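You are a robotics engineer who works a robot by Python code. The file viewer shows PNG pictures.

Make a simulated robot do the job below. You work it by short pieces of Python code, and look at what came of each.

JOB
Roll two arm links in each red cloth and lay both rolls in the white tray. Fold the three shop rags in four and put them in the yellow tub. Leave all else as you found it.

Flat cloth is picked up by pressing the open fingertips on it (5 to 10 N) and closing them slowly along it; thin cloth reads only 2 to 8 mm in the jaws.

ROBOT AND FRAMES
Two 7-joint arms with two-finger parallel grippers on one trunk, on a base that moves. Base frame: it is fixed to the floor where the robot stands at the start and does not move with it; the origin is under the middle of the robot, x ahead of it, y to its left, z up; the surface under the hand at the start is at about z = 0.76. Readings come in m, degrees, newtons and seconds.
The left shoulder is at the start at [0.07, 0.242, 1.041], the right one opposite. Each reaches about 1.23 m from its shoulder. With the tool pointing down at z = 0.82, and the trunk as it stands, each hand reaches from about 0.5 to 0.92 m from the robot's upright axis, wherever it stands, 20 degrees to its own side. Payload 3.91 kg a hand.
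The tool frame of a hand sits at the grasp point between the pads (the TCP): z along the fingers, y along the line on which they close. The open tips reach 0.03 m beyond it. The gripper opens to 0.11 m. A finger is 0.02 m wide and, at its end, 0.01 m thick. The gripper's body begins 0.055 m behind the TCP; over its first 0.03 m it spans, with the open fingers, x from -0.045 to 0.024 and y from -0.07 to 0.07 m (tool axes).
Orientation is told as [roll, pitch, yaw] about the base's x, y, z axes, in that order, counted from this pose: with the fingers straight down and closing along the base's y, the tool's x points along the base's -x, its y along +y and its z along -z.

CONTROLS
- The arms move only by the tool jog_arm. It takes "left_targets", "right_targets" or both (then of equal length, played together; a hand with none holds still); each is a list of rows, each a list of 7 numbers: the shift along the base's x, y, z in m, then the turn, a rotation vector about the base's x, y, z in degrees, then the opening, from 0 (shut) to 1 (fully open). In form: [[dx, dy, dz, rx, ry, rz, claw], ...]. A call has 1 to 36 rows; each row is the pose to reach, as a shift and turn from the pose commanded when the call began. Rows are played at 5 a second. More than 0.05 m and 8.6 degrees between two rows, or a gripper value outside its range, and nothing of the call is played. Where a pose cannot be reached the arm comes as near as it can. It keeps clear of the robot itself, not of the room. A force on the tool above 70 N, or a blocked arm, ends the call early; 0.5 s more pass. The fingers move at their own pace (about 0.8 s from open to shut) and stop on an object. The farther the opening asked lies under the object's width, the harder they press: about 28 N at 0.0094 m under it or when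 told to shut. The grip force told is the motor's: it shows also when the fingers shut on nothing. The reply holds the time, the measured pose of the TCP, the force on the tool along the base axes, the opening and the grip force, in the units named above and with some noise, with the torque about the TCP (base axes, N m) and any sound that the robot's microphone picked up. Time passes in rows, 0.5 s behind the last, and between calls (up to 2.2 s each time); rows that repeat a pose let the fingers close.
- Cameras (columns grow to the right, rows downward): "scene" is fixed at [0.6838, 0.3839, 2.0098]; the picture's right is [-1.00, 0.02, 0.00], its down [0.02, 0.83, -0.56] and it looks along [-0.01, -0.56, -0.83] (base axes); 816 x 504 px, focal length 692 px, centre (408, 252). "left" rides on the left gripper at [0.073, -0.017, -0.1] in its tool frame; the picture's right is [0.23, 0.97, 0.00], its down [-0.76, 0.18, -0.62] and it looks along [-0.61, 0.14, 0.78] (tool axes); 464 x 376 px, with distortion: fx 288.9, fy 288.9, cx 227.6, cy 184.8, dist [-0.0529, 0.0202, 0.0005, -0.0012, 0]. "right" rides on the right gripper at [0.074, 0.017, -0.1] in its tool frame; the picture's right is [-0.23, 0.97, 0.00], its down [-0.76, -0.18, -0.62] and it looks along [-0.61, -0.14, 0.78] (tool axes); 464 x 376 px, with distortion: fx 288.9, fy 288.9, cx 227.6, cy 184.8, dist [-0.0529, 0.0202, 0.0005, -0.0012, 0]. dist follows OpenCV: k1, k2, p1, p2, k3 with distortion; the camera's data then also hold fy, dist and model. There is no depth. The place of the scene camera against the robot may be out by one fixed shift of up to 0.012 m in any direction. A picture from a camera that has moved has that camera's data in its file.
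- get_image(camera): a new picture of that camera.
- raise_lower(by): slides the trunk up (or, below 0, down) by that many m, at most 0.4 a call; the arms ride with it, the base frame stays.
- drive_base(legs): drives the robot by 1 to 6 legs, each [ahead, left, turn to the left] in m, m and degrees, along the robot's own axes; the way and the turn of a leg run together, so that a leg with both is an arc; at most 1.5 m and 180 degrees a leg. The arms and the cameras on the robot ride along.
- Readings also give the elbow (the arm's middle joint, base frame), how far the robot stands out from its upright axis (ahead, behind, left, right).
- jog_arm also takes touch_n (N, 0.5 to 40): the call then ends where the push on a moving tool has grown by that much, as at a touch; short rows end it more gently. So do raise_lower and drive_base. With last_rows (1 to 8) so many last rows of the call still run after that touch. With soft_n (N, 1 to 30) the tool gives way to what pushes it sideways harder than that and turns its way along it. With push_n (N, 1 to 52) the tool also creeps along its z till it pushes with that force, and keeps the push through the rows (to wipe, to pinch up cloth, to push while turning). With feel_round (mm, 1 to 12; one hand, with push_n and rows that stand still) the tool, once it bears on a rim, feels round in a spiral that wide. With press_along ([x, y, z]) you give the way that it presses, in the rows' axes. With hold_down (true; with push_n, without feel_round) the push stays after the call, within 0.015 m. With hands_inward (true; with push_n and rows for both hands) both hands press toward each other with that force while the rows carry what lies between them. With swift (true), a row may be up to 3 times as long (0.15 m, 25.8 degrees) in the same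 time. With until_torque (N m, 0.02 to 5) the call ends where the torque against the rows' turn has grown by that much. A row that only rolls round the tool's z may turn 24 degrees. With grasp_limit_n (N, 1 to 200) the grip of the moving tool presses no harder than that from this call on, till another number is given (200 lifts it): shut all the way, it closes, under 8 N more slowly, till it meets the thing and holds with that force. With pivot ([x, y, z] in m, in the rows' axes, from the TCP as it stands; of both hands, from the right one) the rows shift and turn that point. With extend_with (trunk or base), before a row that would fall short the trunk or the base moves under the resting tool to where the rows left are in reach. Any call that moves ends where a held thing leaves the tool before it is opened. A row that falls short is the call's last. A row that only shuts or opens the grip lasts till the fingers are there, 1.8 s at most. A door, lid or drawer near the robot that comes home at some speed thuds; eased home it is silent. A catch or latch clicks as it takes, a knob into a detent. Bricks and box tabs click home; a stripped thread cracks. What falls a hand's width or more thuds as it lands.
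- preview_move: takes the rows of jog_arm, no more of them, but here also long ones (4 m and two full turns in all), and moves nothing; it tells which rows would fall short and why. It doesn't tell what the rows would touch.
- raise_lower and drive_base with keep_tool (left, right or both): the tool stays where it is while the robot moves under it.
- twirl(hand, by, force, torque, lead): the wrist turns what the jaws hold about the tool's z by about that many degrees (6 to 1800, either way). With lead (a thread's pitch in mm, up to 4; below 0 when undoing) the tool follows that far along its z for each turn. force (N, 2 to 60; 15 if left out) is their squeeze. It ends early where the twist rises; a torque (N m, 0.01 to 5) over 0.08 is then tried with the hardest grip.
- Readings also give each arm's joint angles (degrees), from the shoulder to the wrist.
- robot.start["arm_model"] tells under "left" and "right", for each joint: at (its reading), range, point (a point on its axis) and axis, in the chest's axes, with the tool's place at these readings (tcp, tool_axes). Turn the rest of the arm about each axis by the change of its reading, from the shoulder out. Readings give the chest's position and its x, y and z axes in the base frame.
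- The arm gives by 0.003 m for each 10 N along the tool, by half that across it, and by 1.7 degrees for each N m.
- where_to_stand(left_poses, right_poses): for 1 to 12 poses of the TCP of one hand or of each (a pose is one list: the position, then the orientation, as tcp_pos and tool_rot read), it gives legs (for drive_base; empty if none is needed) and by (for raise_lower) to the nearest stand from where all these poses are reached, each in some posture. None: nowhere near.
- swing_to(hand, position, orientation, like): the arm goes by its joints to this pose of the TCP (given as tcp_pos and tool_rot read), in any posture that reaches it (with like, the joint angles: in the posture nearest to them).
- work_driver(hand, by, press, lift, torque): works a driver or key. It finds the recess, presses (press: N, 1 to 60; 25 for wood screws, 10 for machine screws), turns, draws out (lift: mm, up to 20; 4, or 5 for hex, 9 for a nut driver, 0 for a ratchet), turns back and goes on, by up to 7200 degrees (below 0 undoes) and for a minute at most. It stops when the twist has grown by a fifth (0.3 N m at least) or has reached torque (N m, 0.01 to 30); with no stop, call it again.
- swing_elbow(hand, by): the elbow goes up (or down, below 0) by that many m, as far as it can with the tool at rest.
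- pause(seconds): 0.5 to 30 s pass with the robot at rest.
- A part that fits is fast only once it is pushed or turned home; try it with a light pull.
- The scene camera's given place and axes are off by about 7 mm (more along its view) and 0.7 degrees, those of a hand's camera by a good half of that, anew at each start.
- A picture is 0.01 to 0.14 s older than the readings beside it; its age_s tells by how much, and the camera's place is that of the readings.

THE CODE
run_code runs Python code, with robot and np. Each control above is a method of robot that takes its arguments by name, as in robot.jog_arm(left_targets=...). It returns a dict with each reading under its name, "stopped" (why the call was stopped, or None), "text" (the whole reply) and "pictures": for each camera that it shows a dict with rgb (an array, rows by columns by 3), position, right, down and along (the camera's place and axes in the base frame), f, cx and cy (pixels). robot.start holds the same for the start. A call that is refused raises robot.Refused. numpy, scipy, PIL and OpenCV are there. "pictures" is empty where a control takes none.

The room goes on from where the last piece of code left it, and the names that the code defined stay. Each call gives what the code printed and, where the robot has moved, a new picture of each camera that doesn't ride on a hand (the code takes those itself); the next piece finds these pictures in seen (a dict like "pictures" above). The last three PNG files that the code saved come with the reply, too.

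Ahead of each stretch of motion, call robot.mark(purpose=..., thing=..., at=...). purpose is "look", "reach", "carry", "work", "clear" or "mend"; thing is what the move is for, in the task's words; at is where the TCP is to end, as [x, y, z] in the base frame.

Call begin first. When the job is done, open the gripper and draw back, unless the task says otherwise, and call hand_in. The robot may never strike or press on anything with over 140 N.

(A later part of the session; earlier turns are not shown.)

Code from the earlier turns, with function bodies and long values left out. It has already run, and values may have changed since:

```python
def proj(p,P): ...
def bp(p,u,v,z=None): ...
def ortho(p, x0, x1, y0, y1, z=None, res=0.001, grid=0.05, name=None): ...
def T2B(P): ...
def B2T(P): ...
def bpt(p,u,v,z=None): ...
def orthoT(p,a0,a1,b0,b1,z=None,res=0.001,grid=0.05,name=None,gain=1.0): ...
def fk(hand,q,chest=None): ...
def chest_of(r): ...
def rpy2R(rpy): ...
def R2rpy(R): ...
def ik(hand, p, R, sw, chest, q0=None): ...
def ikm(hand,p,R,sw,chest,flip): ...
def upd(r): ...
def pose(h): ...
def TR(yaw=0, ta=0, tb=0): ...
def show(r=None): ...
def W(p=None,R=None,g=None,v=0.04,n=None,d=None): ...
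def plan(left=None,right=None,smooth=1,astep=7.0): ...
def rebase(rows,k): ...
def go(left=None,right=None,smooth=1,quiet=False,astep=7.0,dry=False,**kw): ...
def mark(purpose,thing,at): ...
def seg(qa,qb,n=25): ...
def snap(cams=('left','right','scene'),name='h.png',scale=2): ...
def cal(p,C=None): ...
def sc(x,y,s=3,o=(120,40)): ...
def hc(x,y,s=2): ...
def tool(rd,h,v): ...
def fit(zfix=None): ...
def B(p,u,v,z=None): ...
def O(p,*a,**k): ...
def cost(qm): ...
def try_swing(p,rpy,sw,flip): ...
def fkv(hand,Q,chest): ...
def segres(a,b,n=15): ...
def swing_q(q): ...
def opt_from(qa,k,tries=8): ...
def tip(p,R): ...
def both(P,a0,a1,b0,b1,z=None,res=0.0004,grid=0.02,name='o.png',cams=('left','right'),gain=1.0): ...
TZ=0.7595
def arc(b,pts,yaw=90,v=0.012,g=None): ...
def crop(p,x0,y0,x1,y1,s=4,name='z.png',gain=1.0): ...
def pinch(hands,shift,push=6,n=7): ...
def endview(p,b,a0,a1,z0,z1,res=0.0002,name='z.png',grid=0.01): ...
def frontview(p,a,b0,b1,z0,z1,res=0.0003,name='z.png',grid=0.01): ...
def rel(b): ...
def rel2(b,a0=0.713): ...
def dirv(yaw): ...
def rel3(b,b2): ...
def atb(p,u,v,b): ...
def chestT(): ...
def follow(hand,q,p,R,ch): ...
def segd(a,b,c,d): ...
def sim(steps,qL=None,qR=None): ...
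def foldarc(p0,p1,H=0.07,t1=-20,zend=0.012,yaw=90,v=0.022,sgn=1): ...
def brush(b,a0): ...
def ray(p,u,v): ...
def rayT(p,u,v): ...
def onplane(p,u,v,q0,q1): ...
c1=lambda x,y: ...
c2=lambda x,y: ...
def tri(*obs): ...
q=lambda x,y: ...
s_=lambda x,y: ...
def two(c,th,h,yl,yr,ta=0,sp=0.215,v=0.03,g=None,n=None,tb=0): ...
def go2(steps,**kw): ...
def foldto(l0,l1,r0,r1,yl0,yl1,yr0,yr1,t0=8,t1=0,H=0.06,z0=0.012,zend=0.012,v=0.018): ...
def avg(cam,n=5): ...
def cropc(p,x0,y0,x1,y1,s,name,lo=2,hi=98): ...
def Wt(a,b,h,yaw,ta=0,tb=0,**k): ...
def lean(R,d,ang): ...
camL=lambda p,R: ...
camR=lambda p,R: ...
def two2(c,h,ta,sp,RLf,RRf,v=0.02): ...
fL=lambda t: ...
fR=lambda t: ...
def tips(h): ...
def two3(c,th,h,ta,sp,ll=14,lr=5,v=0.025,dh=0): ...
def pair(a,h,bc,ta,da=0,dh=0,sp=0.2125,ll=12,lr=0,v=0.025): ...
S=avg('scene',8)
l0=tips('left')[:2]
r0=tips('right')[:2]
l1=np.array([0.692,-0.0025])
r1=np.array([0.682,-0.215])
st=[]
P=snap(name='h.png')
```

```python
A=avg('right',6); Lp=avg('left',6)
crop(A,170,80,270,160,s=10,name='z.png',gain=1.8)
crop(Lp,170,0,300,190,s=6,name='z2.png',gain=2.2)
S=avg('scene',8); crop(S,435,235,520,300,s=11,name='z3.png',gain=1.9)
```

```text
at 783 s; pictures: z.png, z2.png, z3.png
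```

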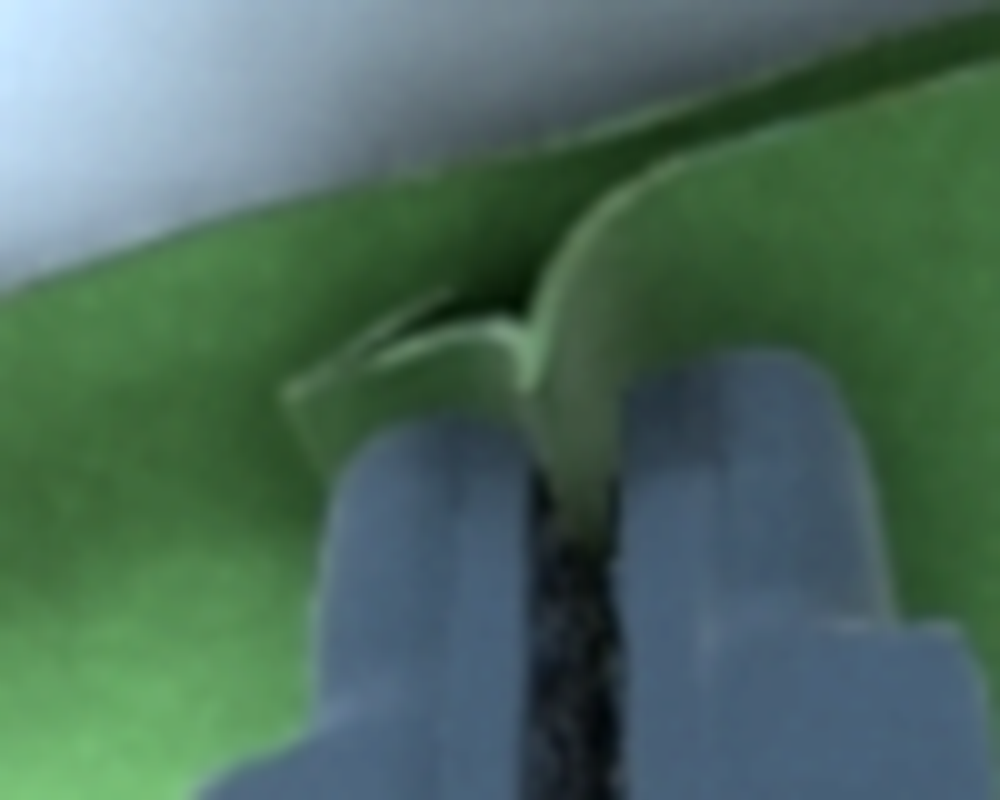

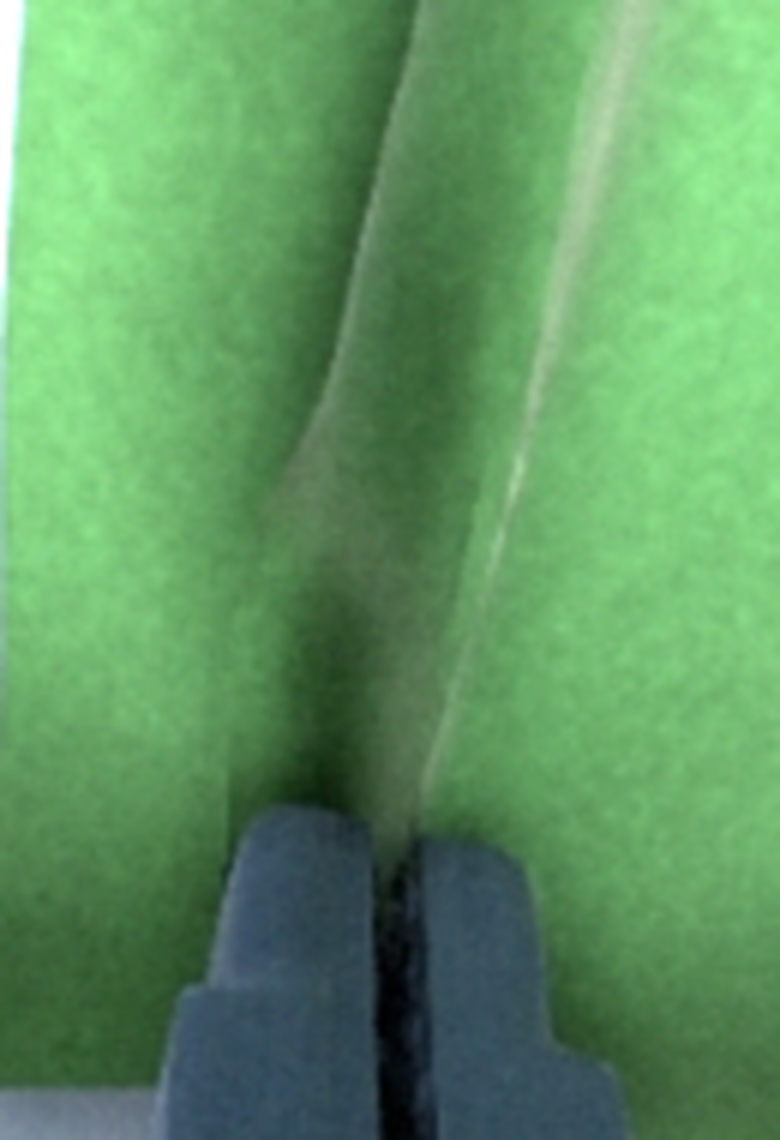

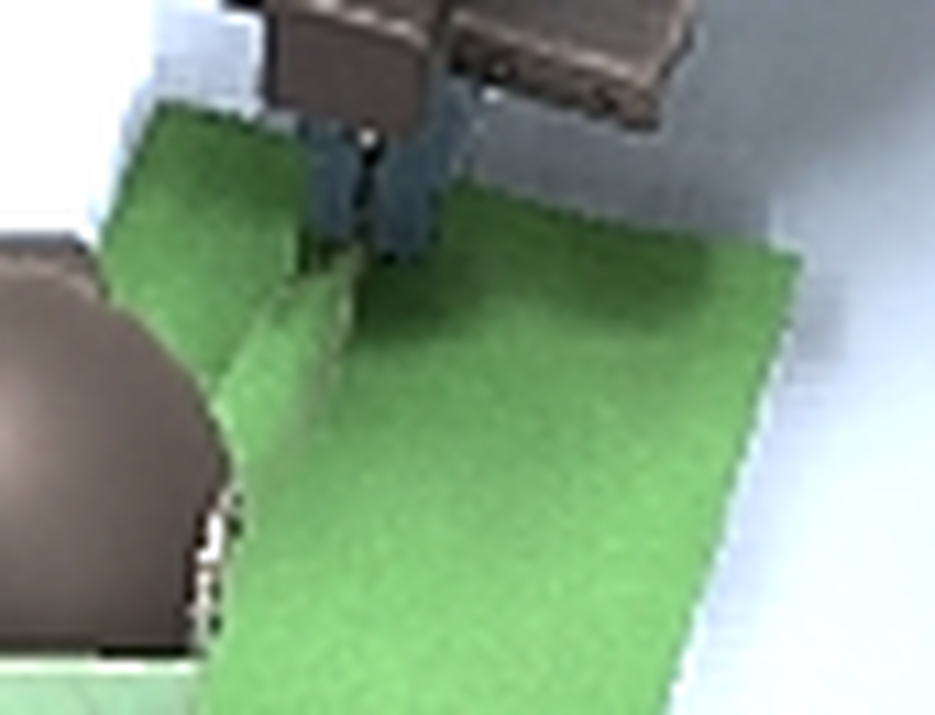

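```python
def pr(a,h,ta,v=0.012): return pair(a,h,-0.1088,ta,0.010,0,sp=0.2135,ll=4,v=v)
mark('mend','green shop rag: free the curled edge',[0.70,-0.109,0.83])
go2([pr(0.686,0.034,14),pr(0.708,0.046,26)])
P=snap(name='h.png')
S=avg('scene',8); crop(S,415,225,520,310,s=9,name='z3.png',gain=1.9)
```

```text
t 784.7 stopped: None | sound: []
  L [0.7047, 0.0007, 0.8327] rpy [-25.8   3.8  88.4] F [ 0.1  0.  -0.4] w 0.0026 gf 14.1 el [0.59 0.51 1.1 ] q [  82   18 -101  108 -129   77    6]
  R [0.6946, -0.2163, 0.8325] rpy [-25.7  -0.6  89.3] F [ 0.4  0.9 -0.1] w 0.0026 gf 14.6 el [ 0.27 -0.59  1.03] q [ 48  65 -63 122  49 -74 -33]
at 785 s; pictures: scene, h.png, z3.png
```

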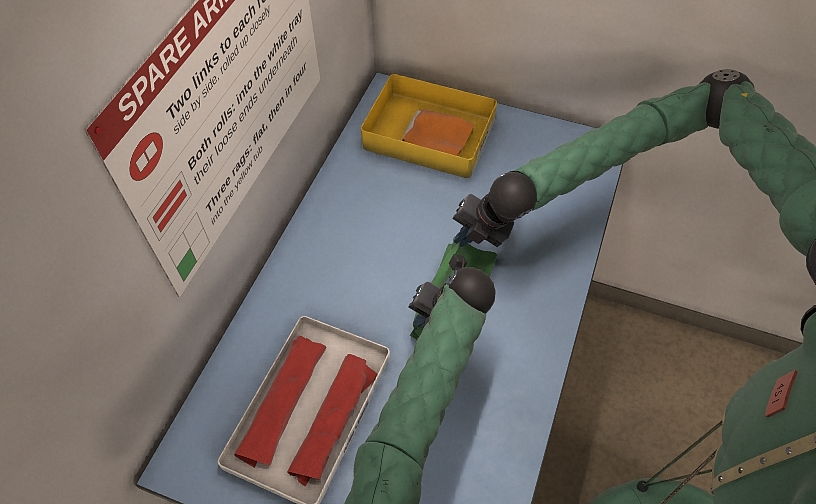

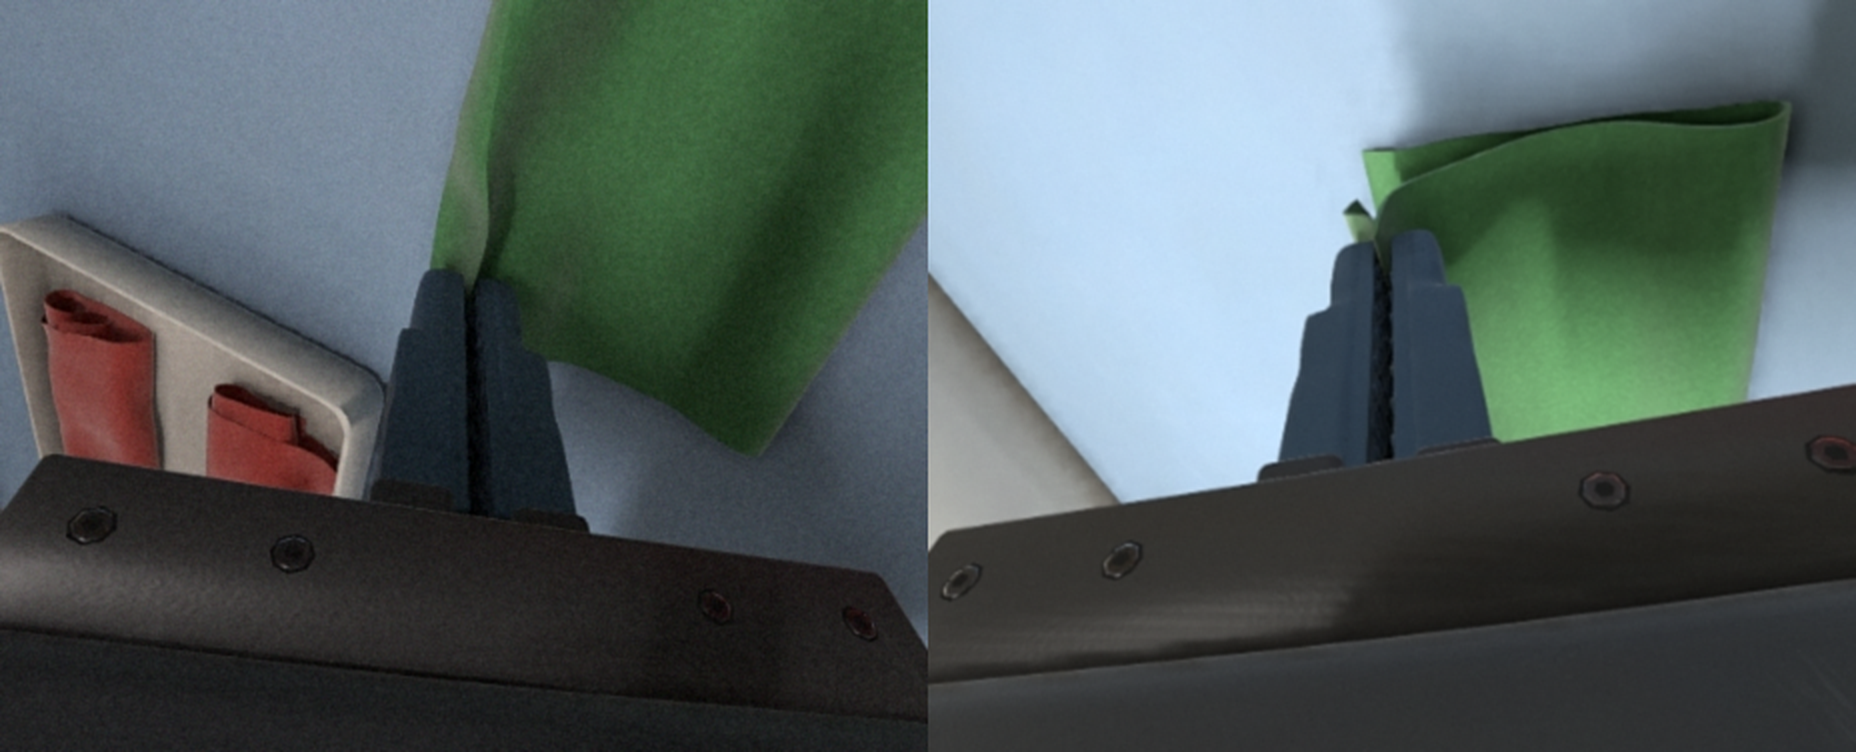

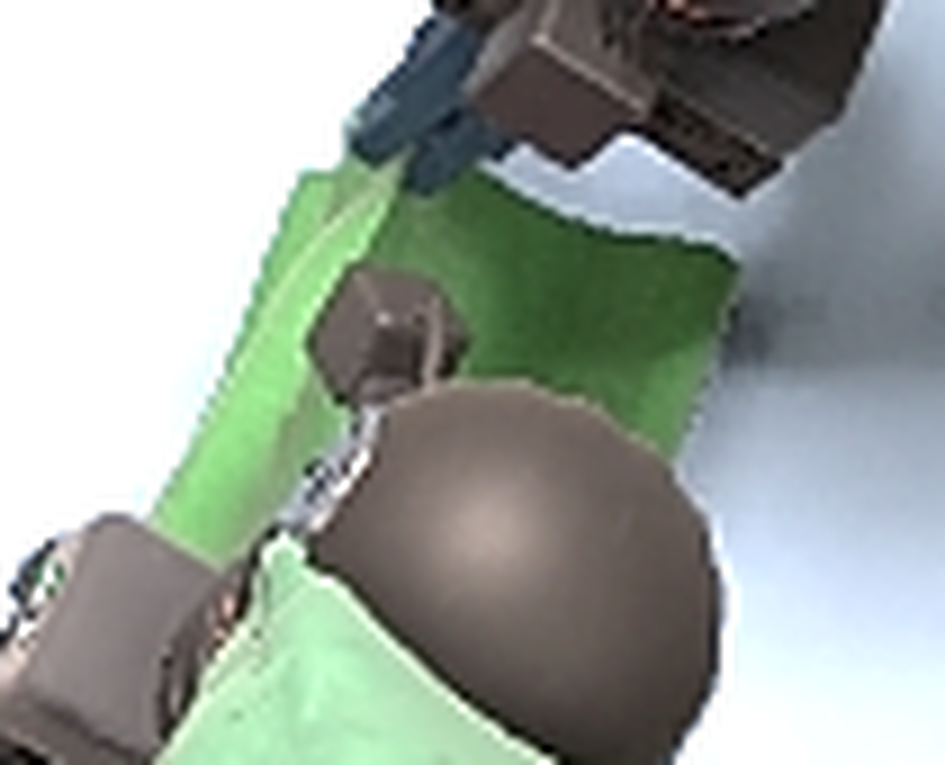

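```python
mark('work','green shop rag: finish the first fold',[0.687,-0.109,0.80])
go2([pr(0.707,0.034,27,0.008),pr(0.698,0.021,25,0.008),pr(0.685,0.0135,16,0.008),pr(0.680,0.0105,2,0.006)],astep=5)
P=snap(name='h.png')
A=avg('right',6); crop(A,150,70,290,170,s=7,name='z.png',gain=1.8)
S=avg('scene',8); crop(S,415,225,520,310,s=9,name='z3.png',gain=1.9)
```

```text
t 787.2 stopped: None | sound: []
  L [0.689, -0.0008, 0.8003] rpy [-1.9  3.8 89.9] F [ 0.7 -0.1  0.2] w 0.0026 gf 13.6 el [0.58 0.5  1.08] q [  78   17  -97  100 -105   78   -6]
  R [0.6789, -0.2158, 0.8006] rpy [-2.1  0.  88.6] F [1.  0.8 0. ] w 0.0026 gf 13.8 el [ 0.31 -0.57  1.02] q [ 51  61 -64 114  68 -88 -40]
at 787 s; pictures: scene, h.png, z.png, z3.png
```

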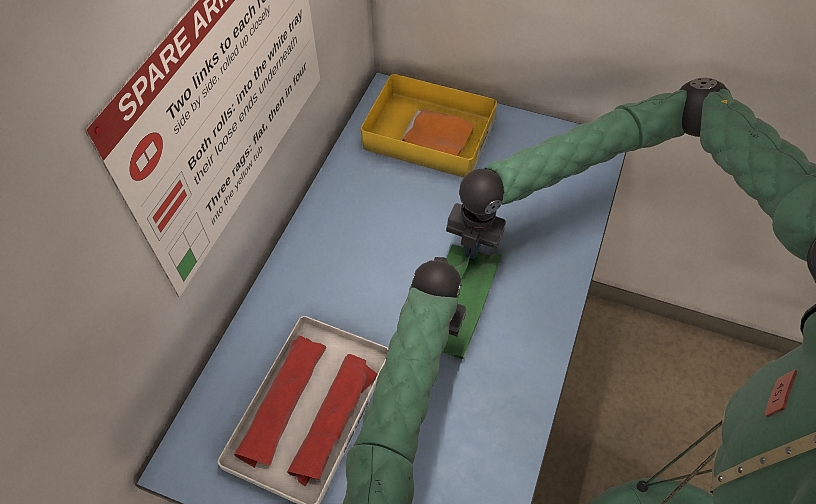

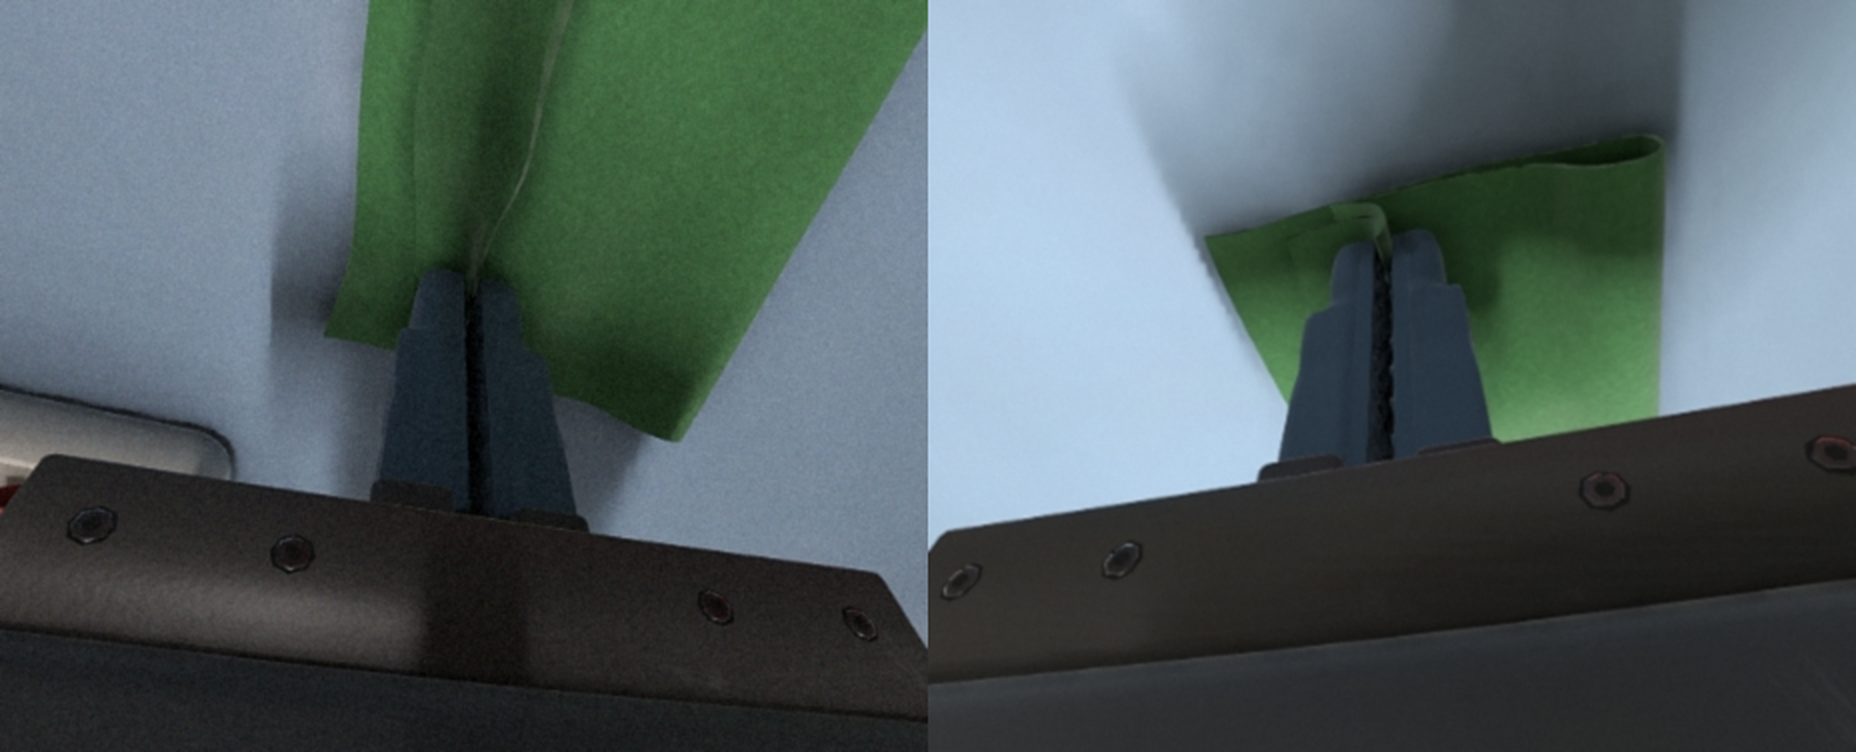

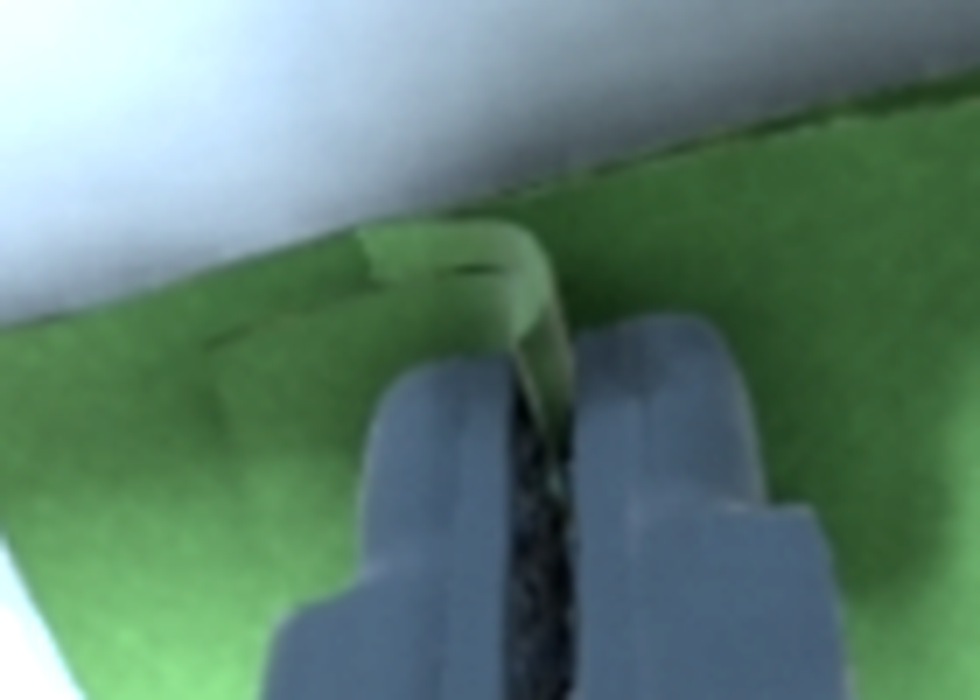

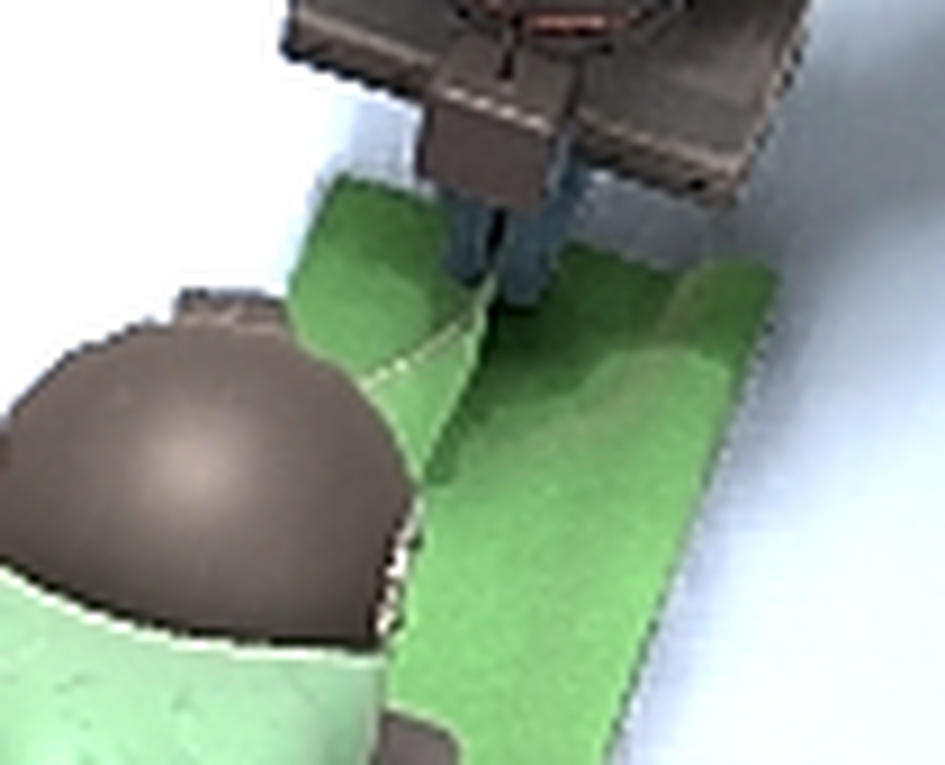

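```python
def pq(a,h,ta,v=0.016,k=1.0):
    u=np.array([a-0.598,h]); u/=np.linalg.norm(u)
    return pair(a,h,-0.1088,ta,0.0125*u[0],0.0125*u[1]*k,sp=0.2135,ll=4,v=v)
mark('mend','green shop rag: re-lay the first fold',[0.57,-0.109,0.86])
go2([pq(0.672,0.040,3,k=0.5),pq(0.640,0.072,5),pq(0.600,0.080,8),pq(0.570,0.066,10,v=0.012)])
P=snap(name='h.png')
```

```text
t 790.9 stopped: None | sound: []
  L [0.5603, 0.0011, 0.8664] rpy [-9.9  4.2 89.3] F [ 0.4 -0.3 -0.4] w 0.0026 gf 14.4 el [0.59 0.51 1.11] q [  82   19  -98  120 -113   83   13]
  R [0.5646, -0.2152, 0.8542] rpy [-9.7 -0.3 89.3] F [ 0.8  0.5 -0.1] w 0.0026 gf 13.8 el [ 0.23 -0.61  1.07] q [ 48  72 -63 133  64 -83 -31]
at 791 s; pictures: scene, h.png
```

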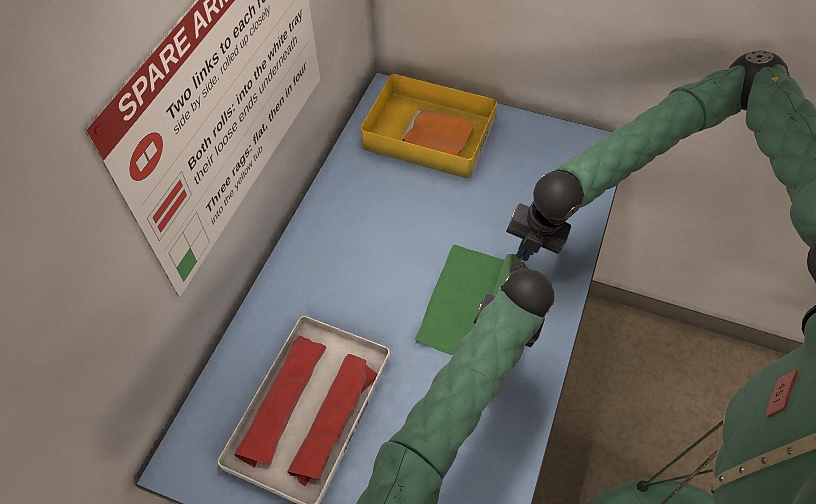

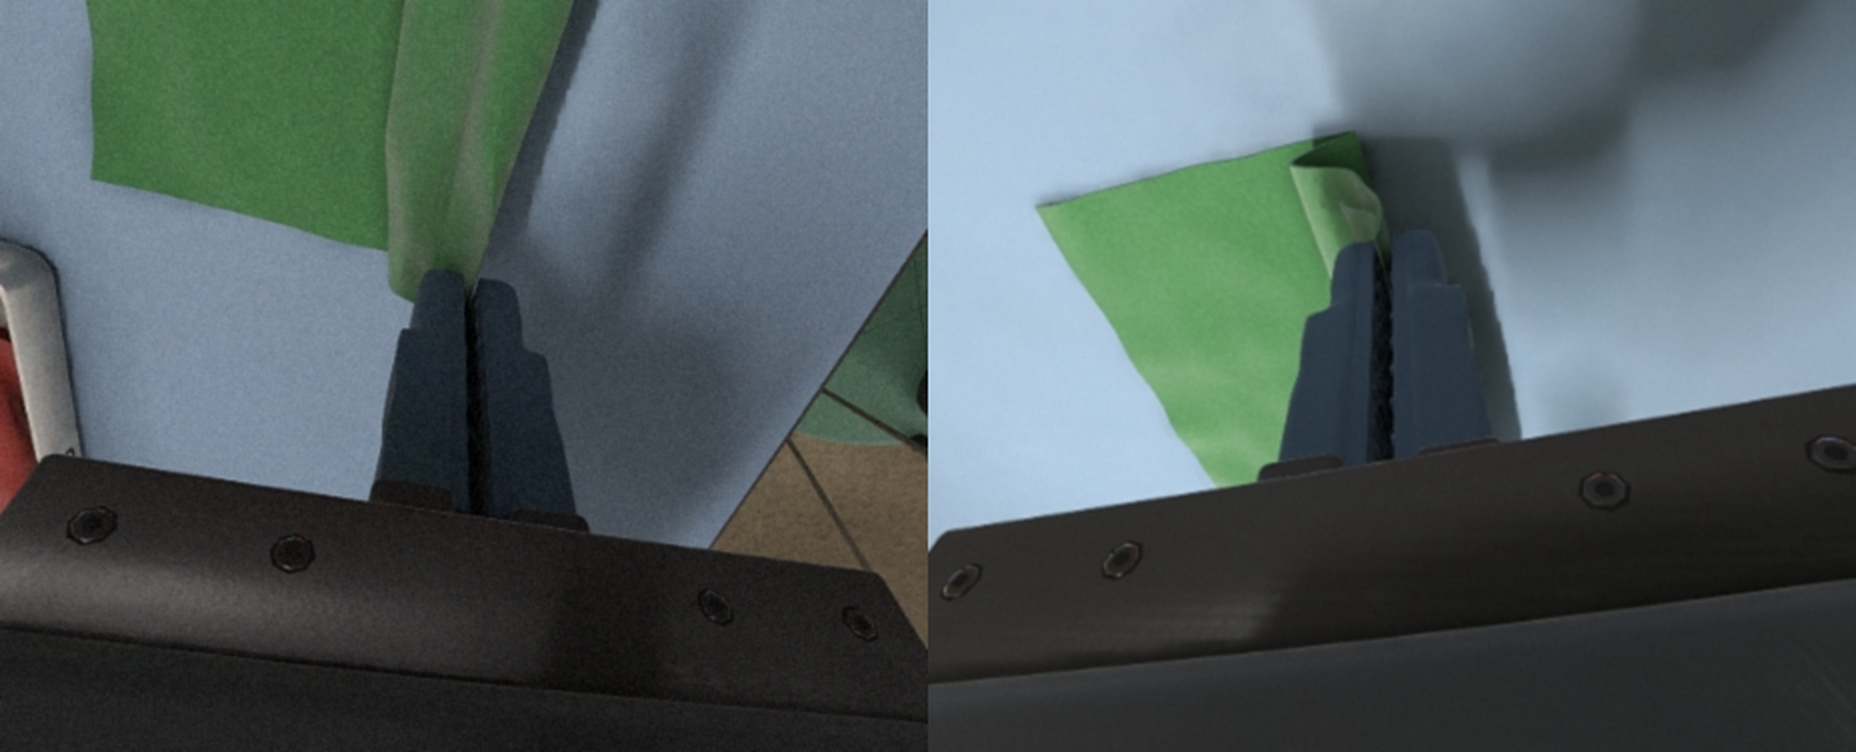

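```python
print([B(P['right'],*hc(*q),z=TZ+0.003)[:2].round(4).tolist() for q in [(1036,206),(1355,131)]])
print([B(P['left'],*hc(*q),z=TZ+0.003)[:2].round(4).tolist() for q in [(92,180),(92,30),(385,250)]])
S=avg('scene',8)
O(S,0.50,0.80,-0.27,0.07,z=TZ+0.003,res=0.0004,grid=0.02,gain=1.5).save('o.png')
A=avg('right',6); crop(A,150,50,290,170,s=7,name='z.png',gain=1.5)
```

```text
[[0.7214, -0.2317], [0.5877, -0.233]]
[[0.727, 0.0252], [0.72, -0.0307], [0.6035, 0.0211]]
at 791 s; pictures: o.png, z.png
```

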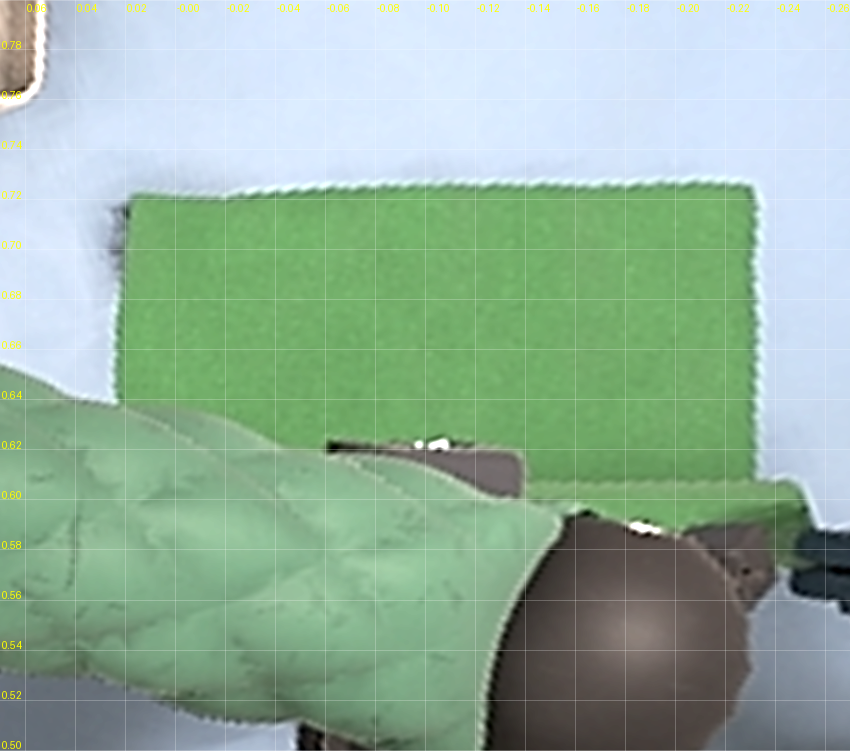

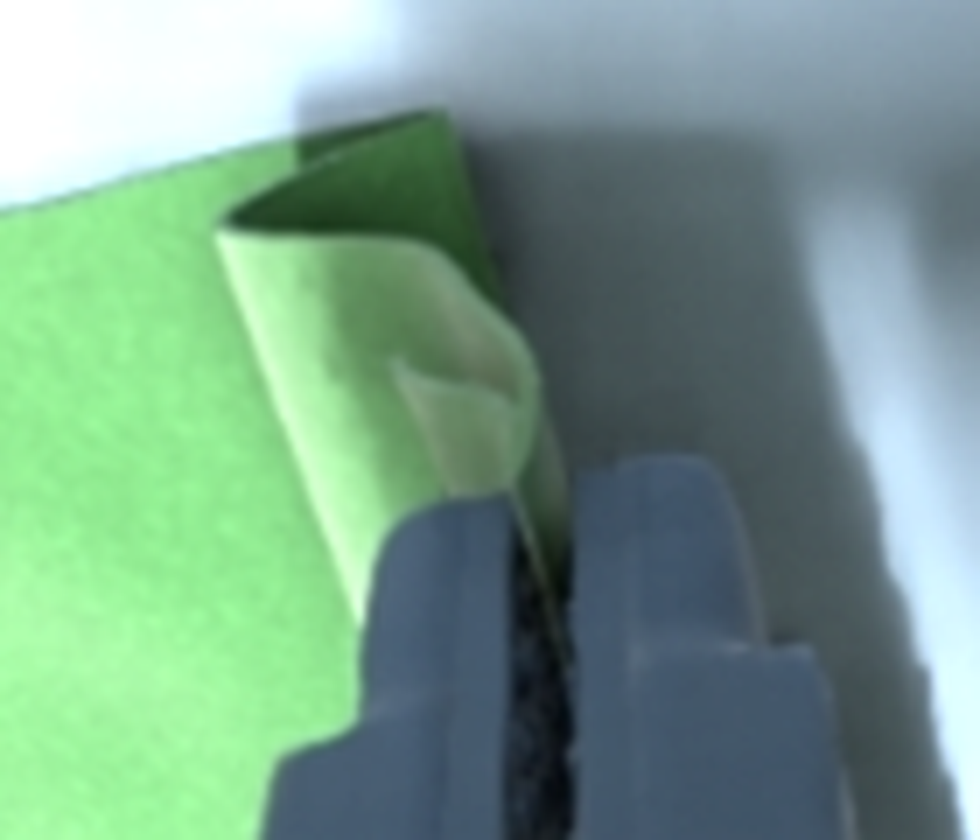

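```python
def pq(a,h,ta,v=0.016,k=1.0):
    u=np.array([a-0.591,h]); u/=np.linalg.norm(u)
    return pair(a,h,-0.1088,ta,0.0105*u[0],0.0115*u[1]*k,sp=0.2145,ll=4,v=v)
mark('work','green shop rag: first fold',[0.68,-0.109,0.80])
go2([pq(0.595,0.084,16),pq(0.636,0.071,24),pq(0.668,0.049,31,v=0.014,k=0.6),pq(0.685,0.031,33,v=0.008,k=0),pq(0.680,0.020,30,v=0.006,k=0),pq(0.674,0.0135,20,v=0.005,k=0)],astep=5)
P=snap(name='h.png')
A=avg('right',6); crop(A,130,50,400,200,s=4,name='z.png',gain=1.7)
S=avg('scene',8); crop(S,415,225,520,310,s=9,name='z3.png',gain=1.9)
```

```text
t 795.4 stopped: None | sound: []
  L [0.6736, -0.0003, 0.8012] rpy [-20.3   3.4  88.5] F [ 0.1 -0.1 -0.2] w 0.0026 gf 14.3 el [0.59 0.5  1.1 ] q [  81   18 -103  108 -125   76    7]
  R [0.6641, -0.2158, 0.8016] rpy [-20.3  -0.4  89. ] F [0.6 0.8 0.2] w 0.0026 gf 14.2 el [ 0.26 -0.59  1.03] q [ 47  66 -64 122  51 -75 -33]
at 795 s; pictures: scene, h.png, z.png, z3.png
```

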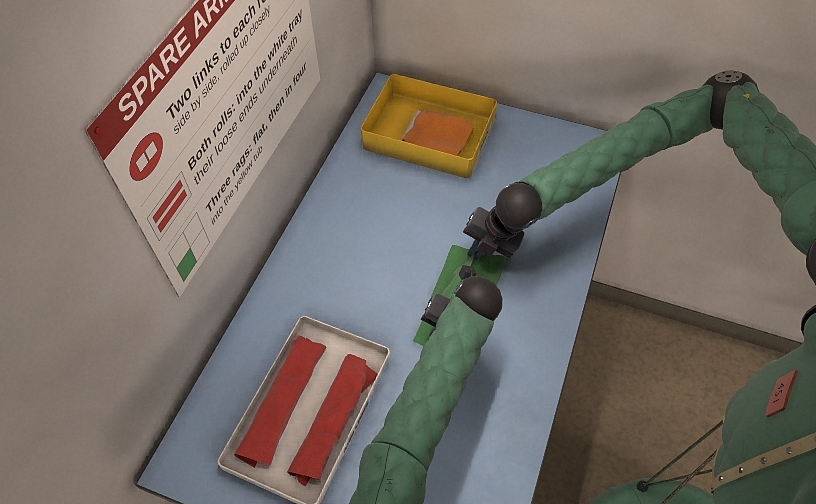

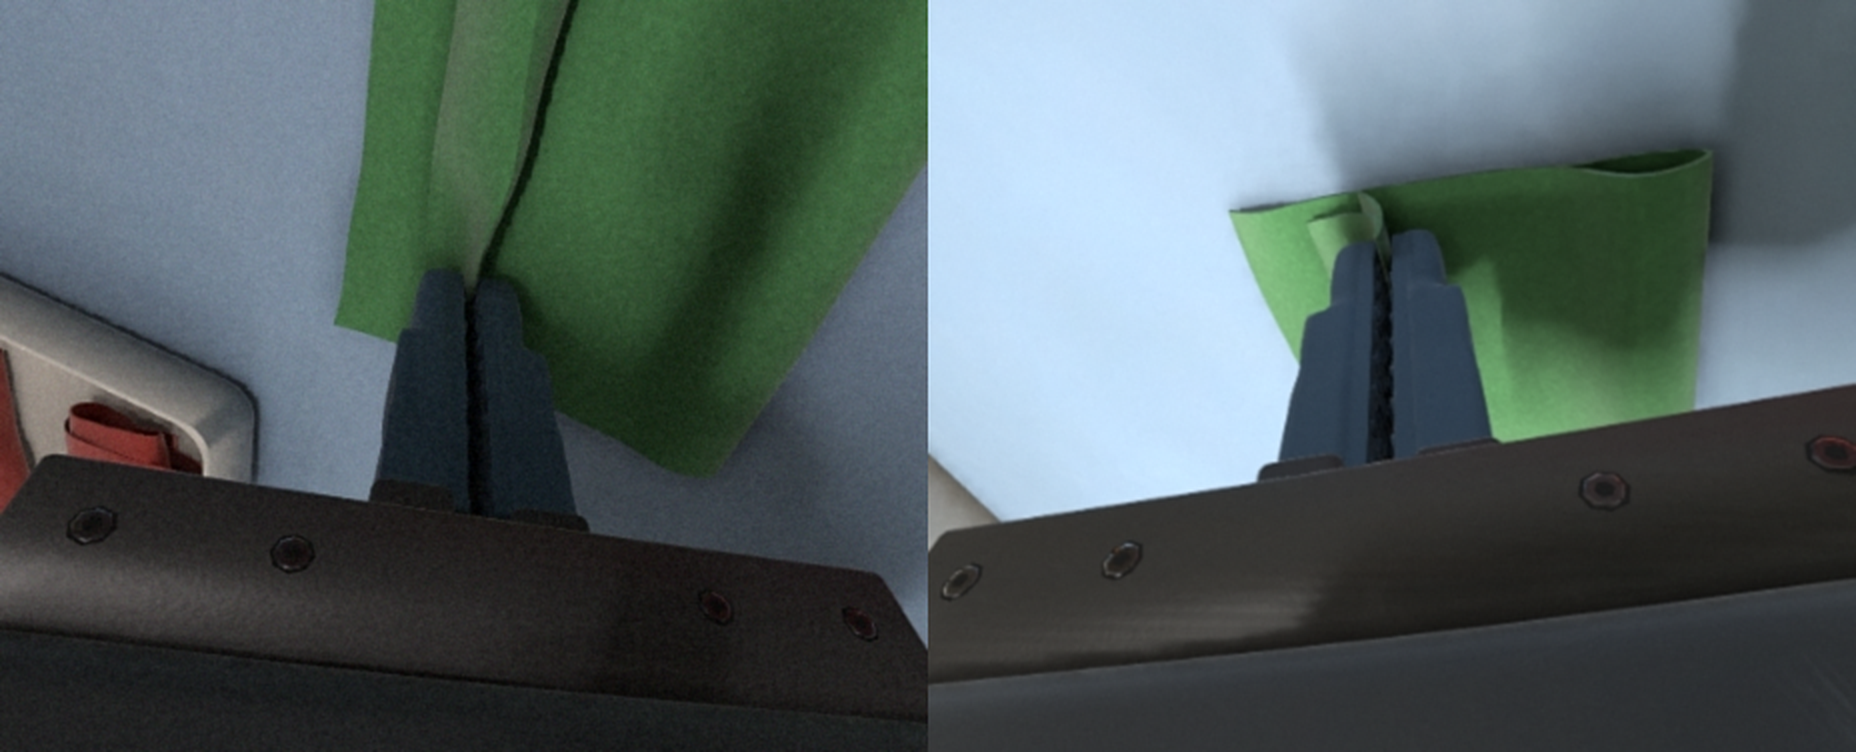

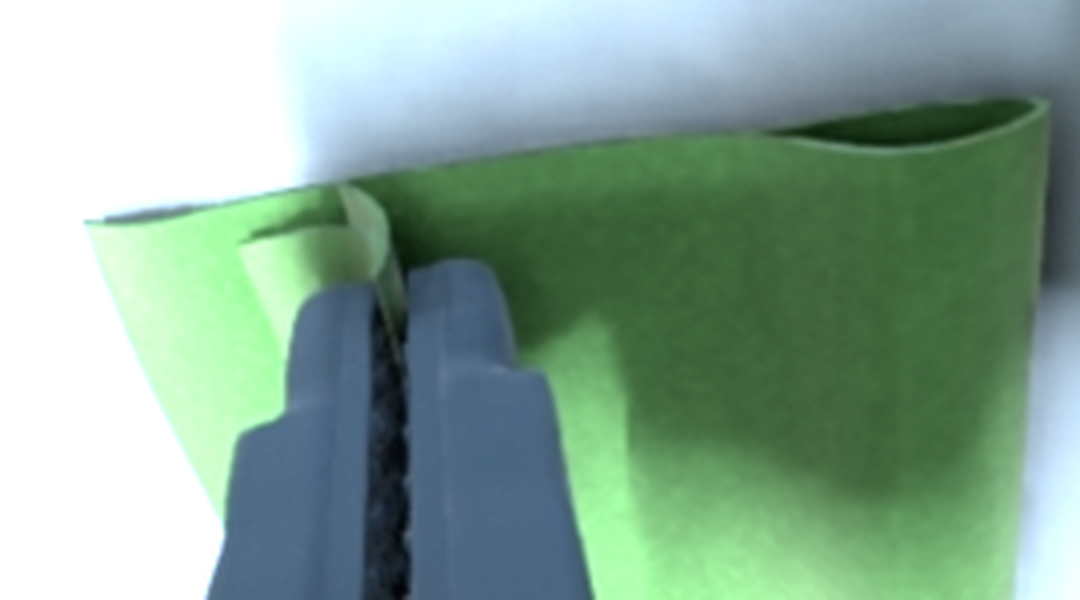

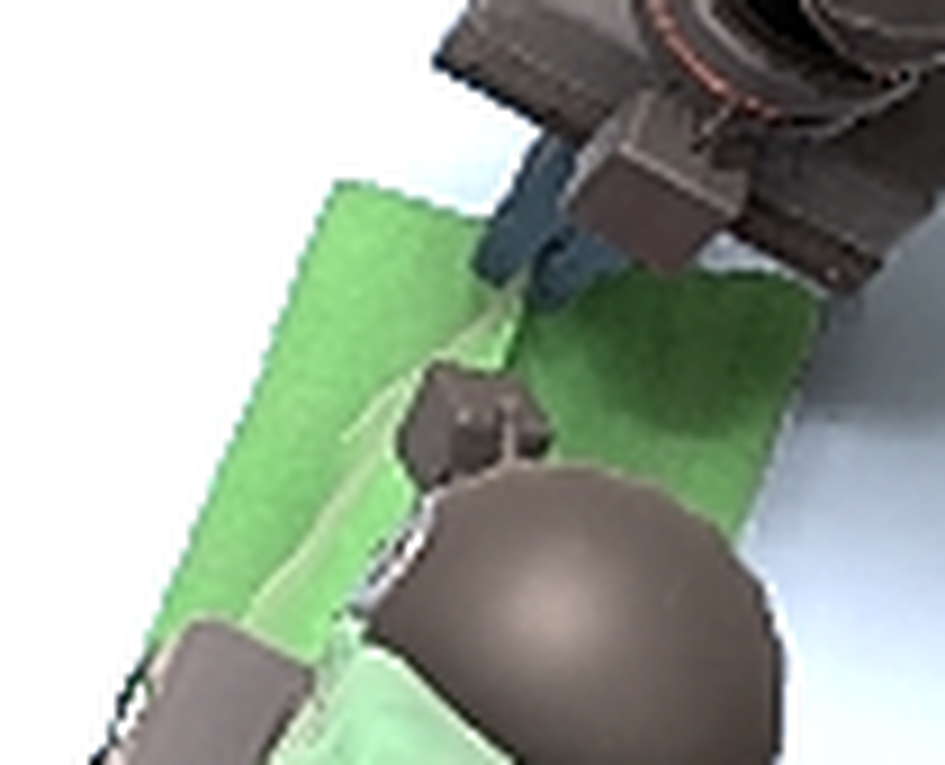

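```python
A=avg('right',10); Lp=avg('left',10)
crop(A,170,80,260,150,s=12,name='z.png',gain=1.6)
cropc(Lp,160,0,330,190,6,'z2.png')
for h in (0.003,0.012,0.02):
    print(h,[B(A,*hc(*q),z=TZ+h)[:2].round(4).tolist() for q in [(1229,211),(1712,152),(1310,222),(1358,193)]],[B(Lp,*hc(*q),z=TZ+h)[:2].round(4).tolist() for q in [(335,324),(374,5),(457,5),(430,200),(715,475),(920,175)]])
```

```text
0.003 [[0.7249, -0.2311], [0.605, -0.2333], [0.7001, -0.2255], [0.6834, -0.2321]] [[0.7247, 0.0239], [0.7249, -0.0641], [0.705, -0.0685], [0.7021, -0.024], [0.6033, 0.0242], [0.602, -0.0629]]
0.012 [[0.717, -0.2349], [0.6057, -0.2369], [0.694, -0.2297], [0.6785, -0.2358]] [[0.7203, 0.0176], [0.7205, -0.0648], [0.7019, -0.0689], [0.6992, -0.0272], [0.6067, 0.0179], [0.6055, -0.0636]]
0.02 [[0.71, -0.2382], [0.6064, -0.2401], [0.6885, -0.2334], [0.6741, -0.2391]] [[0.7165, 0.0121], [0.7166, -0.0653], [0.6991, -0.0692], [0.6966, -0.03], [0.6097, 0.0123], [0.6085, -0.0643]]
at 795 s; pictures: z.png, z2.png
```

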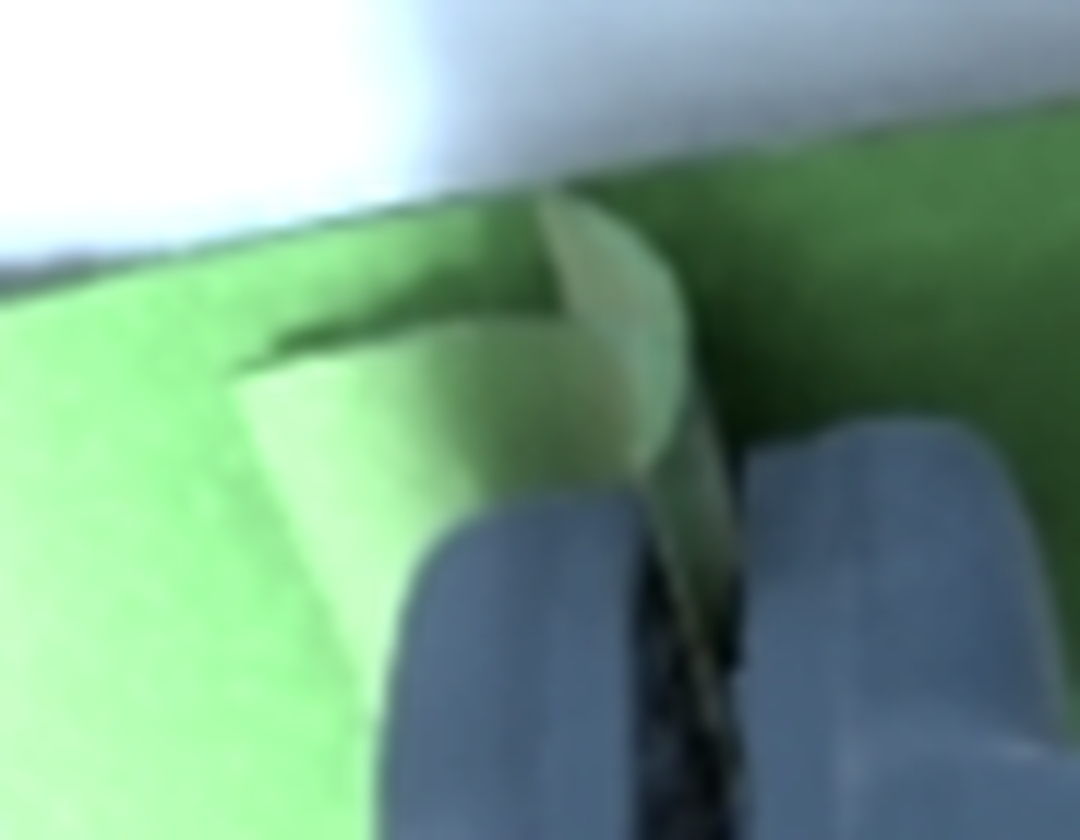

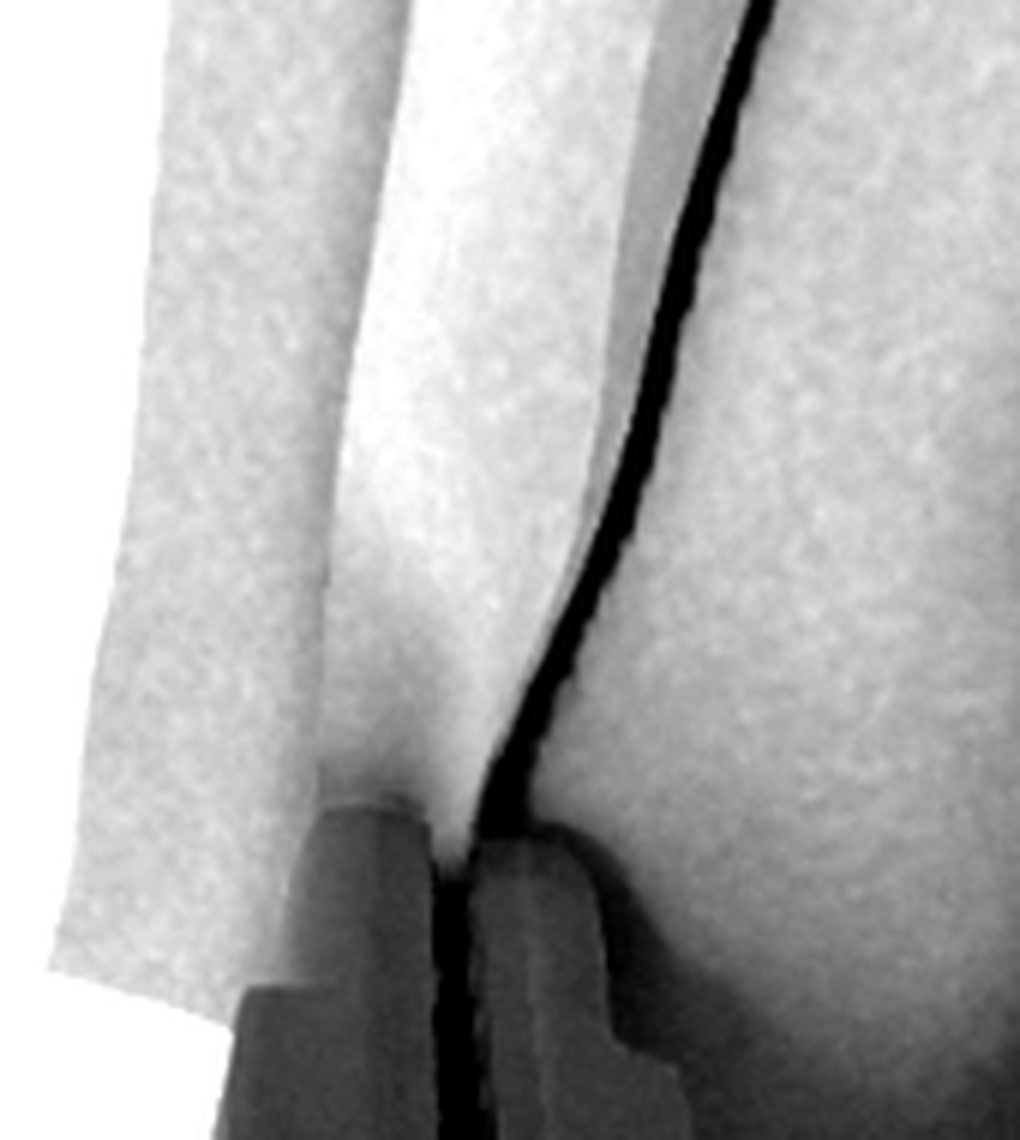

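```python
mark('work','green shop rag: set the edge down and spread it',[0.69,-0.109,0.795])
RL=lean(TR(90),[0,-1],3); RR=TR(89.5)
go(left=[W(tip([0.6825,-0.0018,TZ+0.009],lean(RL,[1,0],7)),lean(RL,[1,0],7),v=0.006),W(tip([0.682,-0.0018,TZ+0.0055],RL),RL,v=0.004)],
   right=[W(tip([0.673,-0.216,TZ+0.009],lean(RR,[1,0],7)),lean(RR,[1,0],7),v=0.006),W(tip([0.6725,-0.216,TZ+0.0055],RR),RR,v=0.004)],astep=5,quiet=True)
P0=snap(name='h0.png')
go(left=[W(n=2),W(d=[0.012,0,0],g=0.029,n=8),W(n=1)],right=[W(n=2),W(d=[0.014,0,0],g=0.033,n=8),W(n=1)],smooth=0,push_n=3)
P1=snap(name='h1.png')
mark('clear','green shop rag',[0.69,-0.109,0.83])
go(left=[W(d=[0,0,0.012],v=0.006),W(d=[0,0.004,0.025],v=0.014)],right=[W(d=[0,0,0.012],v=0.006),W(d=[0,0.004,0.025],v=0.014)])
P=snap(name='h.png')
```

```text
t 799.7 stopped: None | sound: []
  L [0.694, 0.0001, 0.7954] rpy [ 0.3  3.1 90.1] F [-0.4 -0.4  2.9] w 0.0284 gf 0.1 el [0.59 0.5  1.08] q [  79   17  -98   98 -102   77   -7]
  R [0.6867, -0.2167, 0.7949] rpy [-0.   0.2 89.6] F [0.1 0.8 2.7] w 0.033 gf 0.1 el [ 0.32 -0.56  1.01] q [ 52  60 -65 111  69 -89 -42]
t 801.2 stopped: None | sound: []
  L [0.6945, 0.0041, 0.8308] rpy [ 0.3  3.2 90.2] F [ 0.5 -0.2 -0.4] w 0.0287 gf 0.1 el [0.59 0.5  1.1 ] q [  81   18  -97   99 -100   79   -7]
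  R [0.6873, -0.2123, 0.8313] rpy [-0.   0.2 89.4] F [ 0.7  0.5 -0.2] w 0.033 gf 0.1 el [ 0.32 -0.56  1.02] q [ 54  60 -63 113  71 -92 -41]
at 801 s; pictures: scene, h0.png, h1.png, h.png
```

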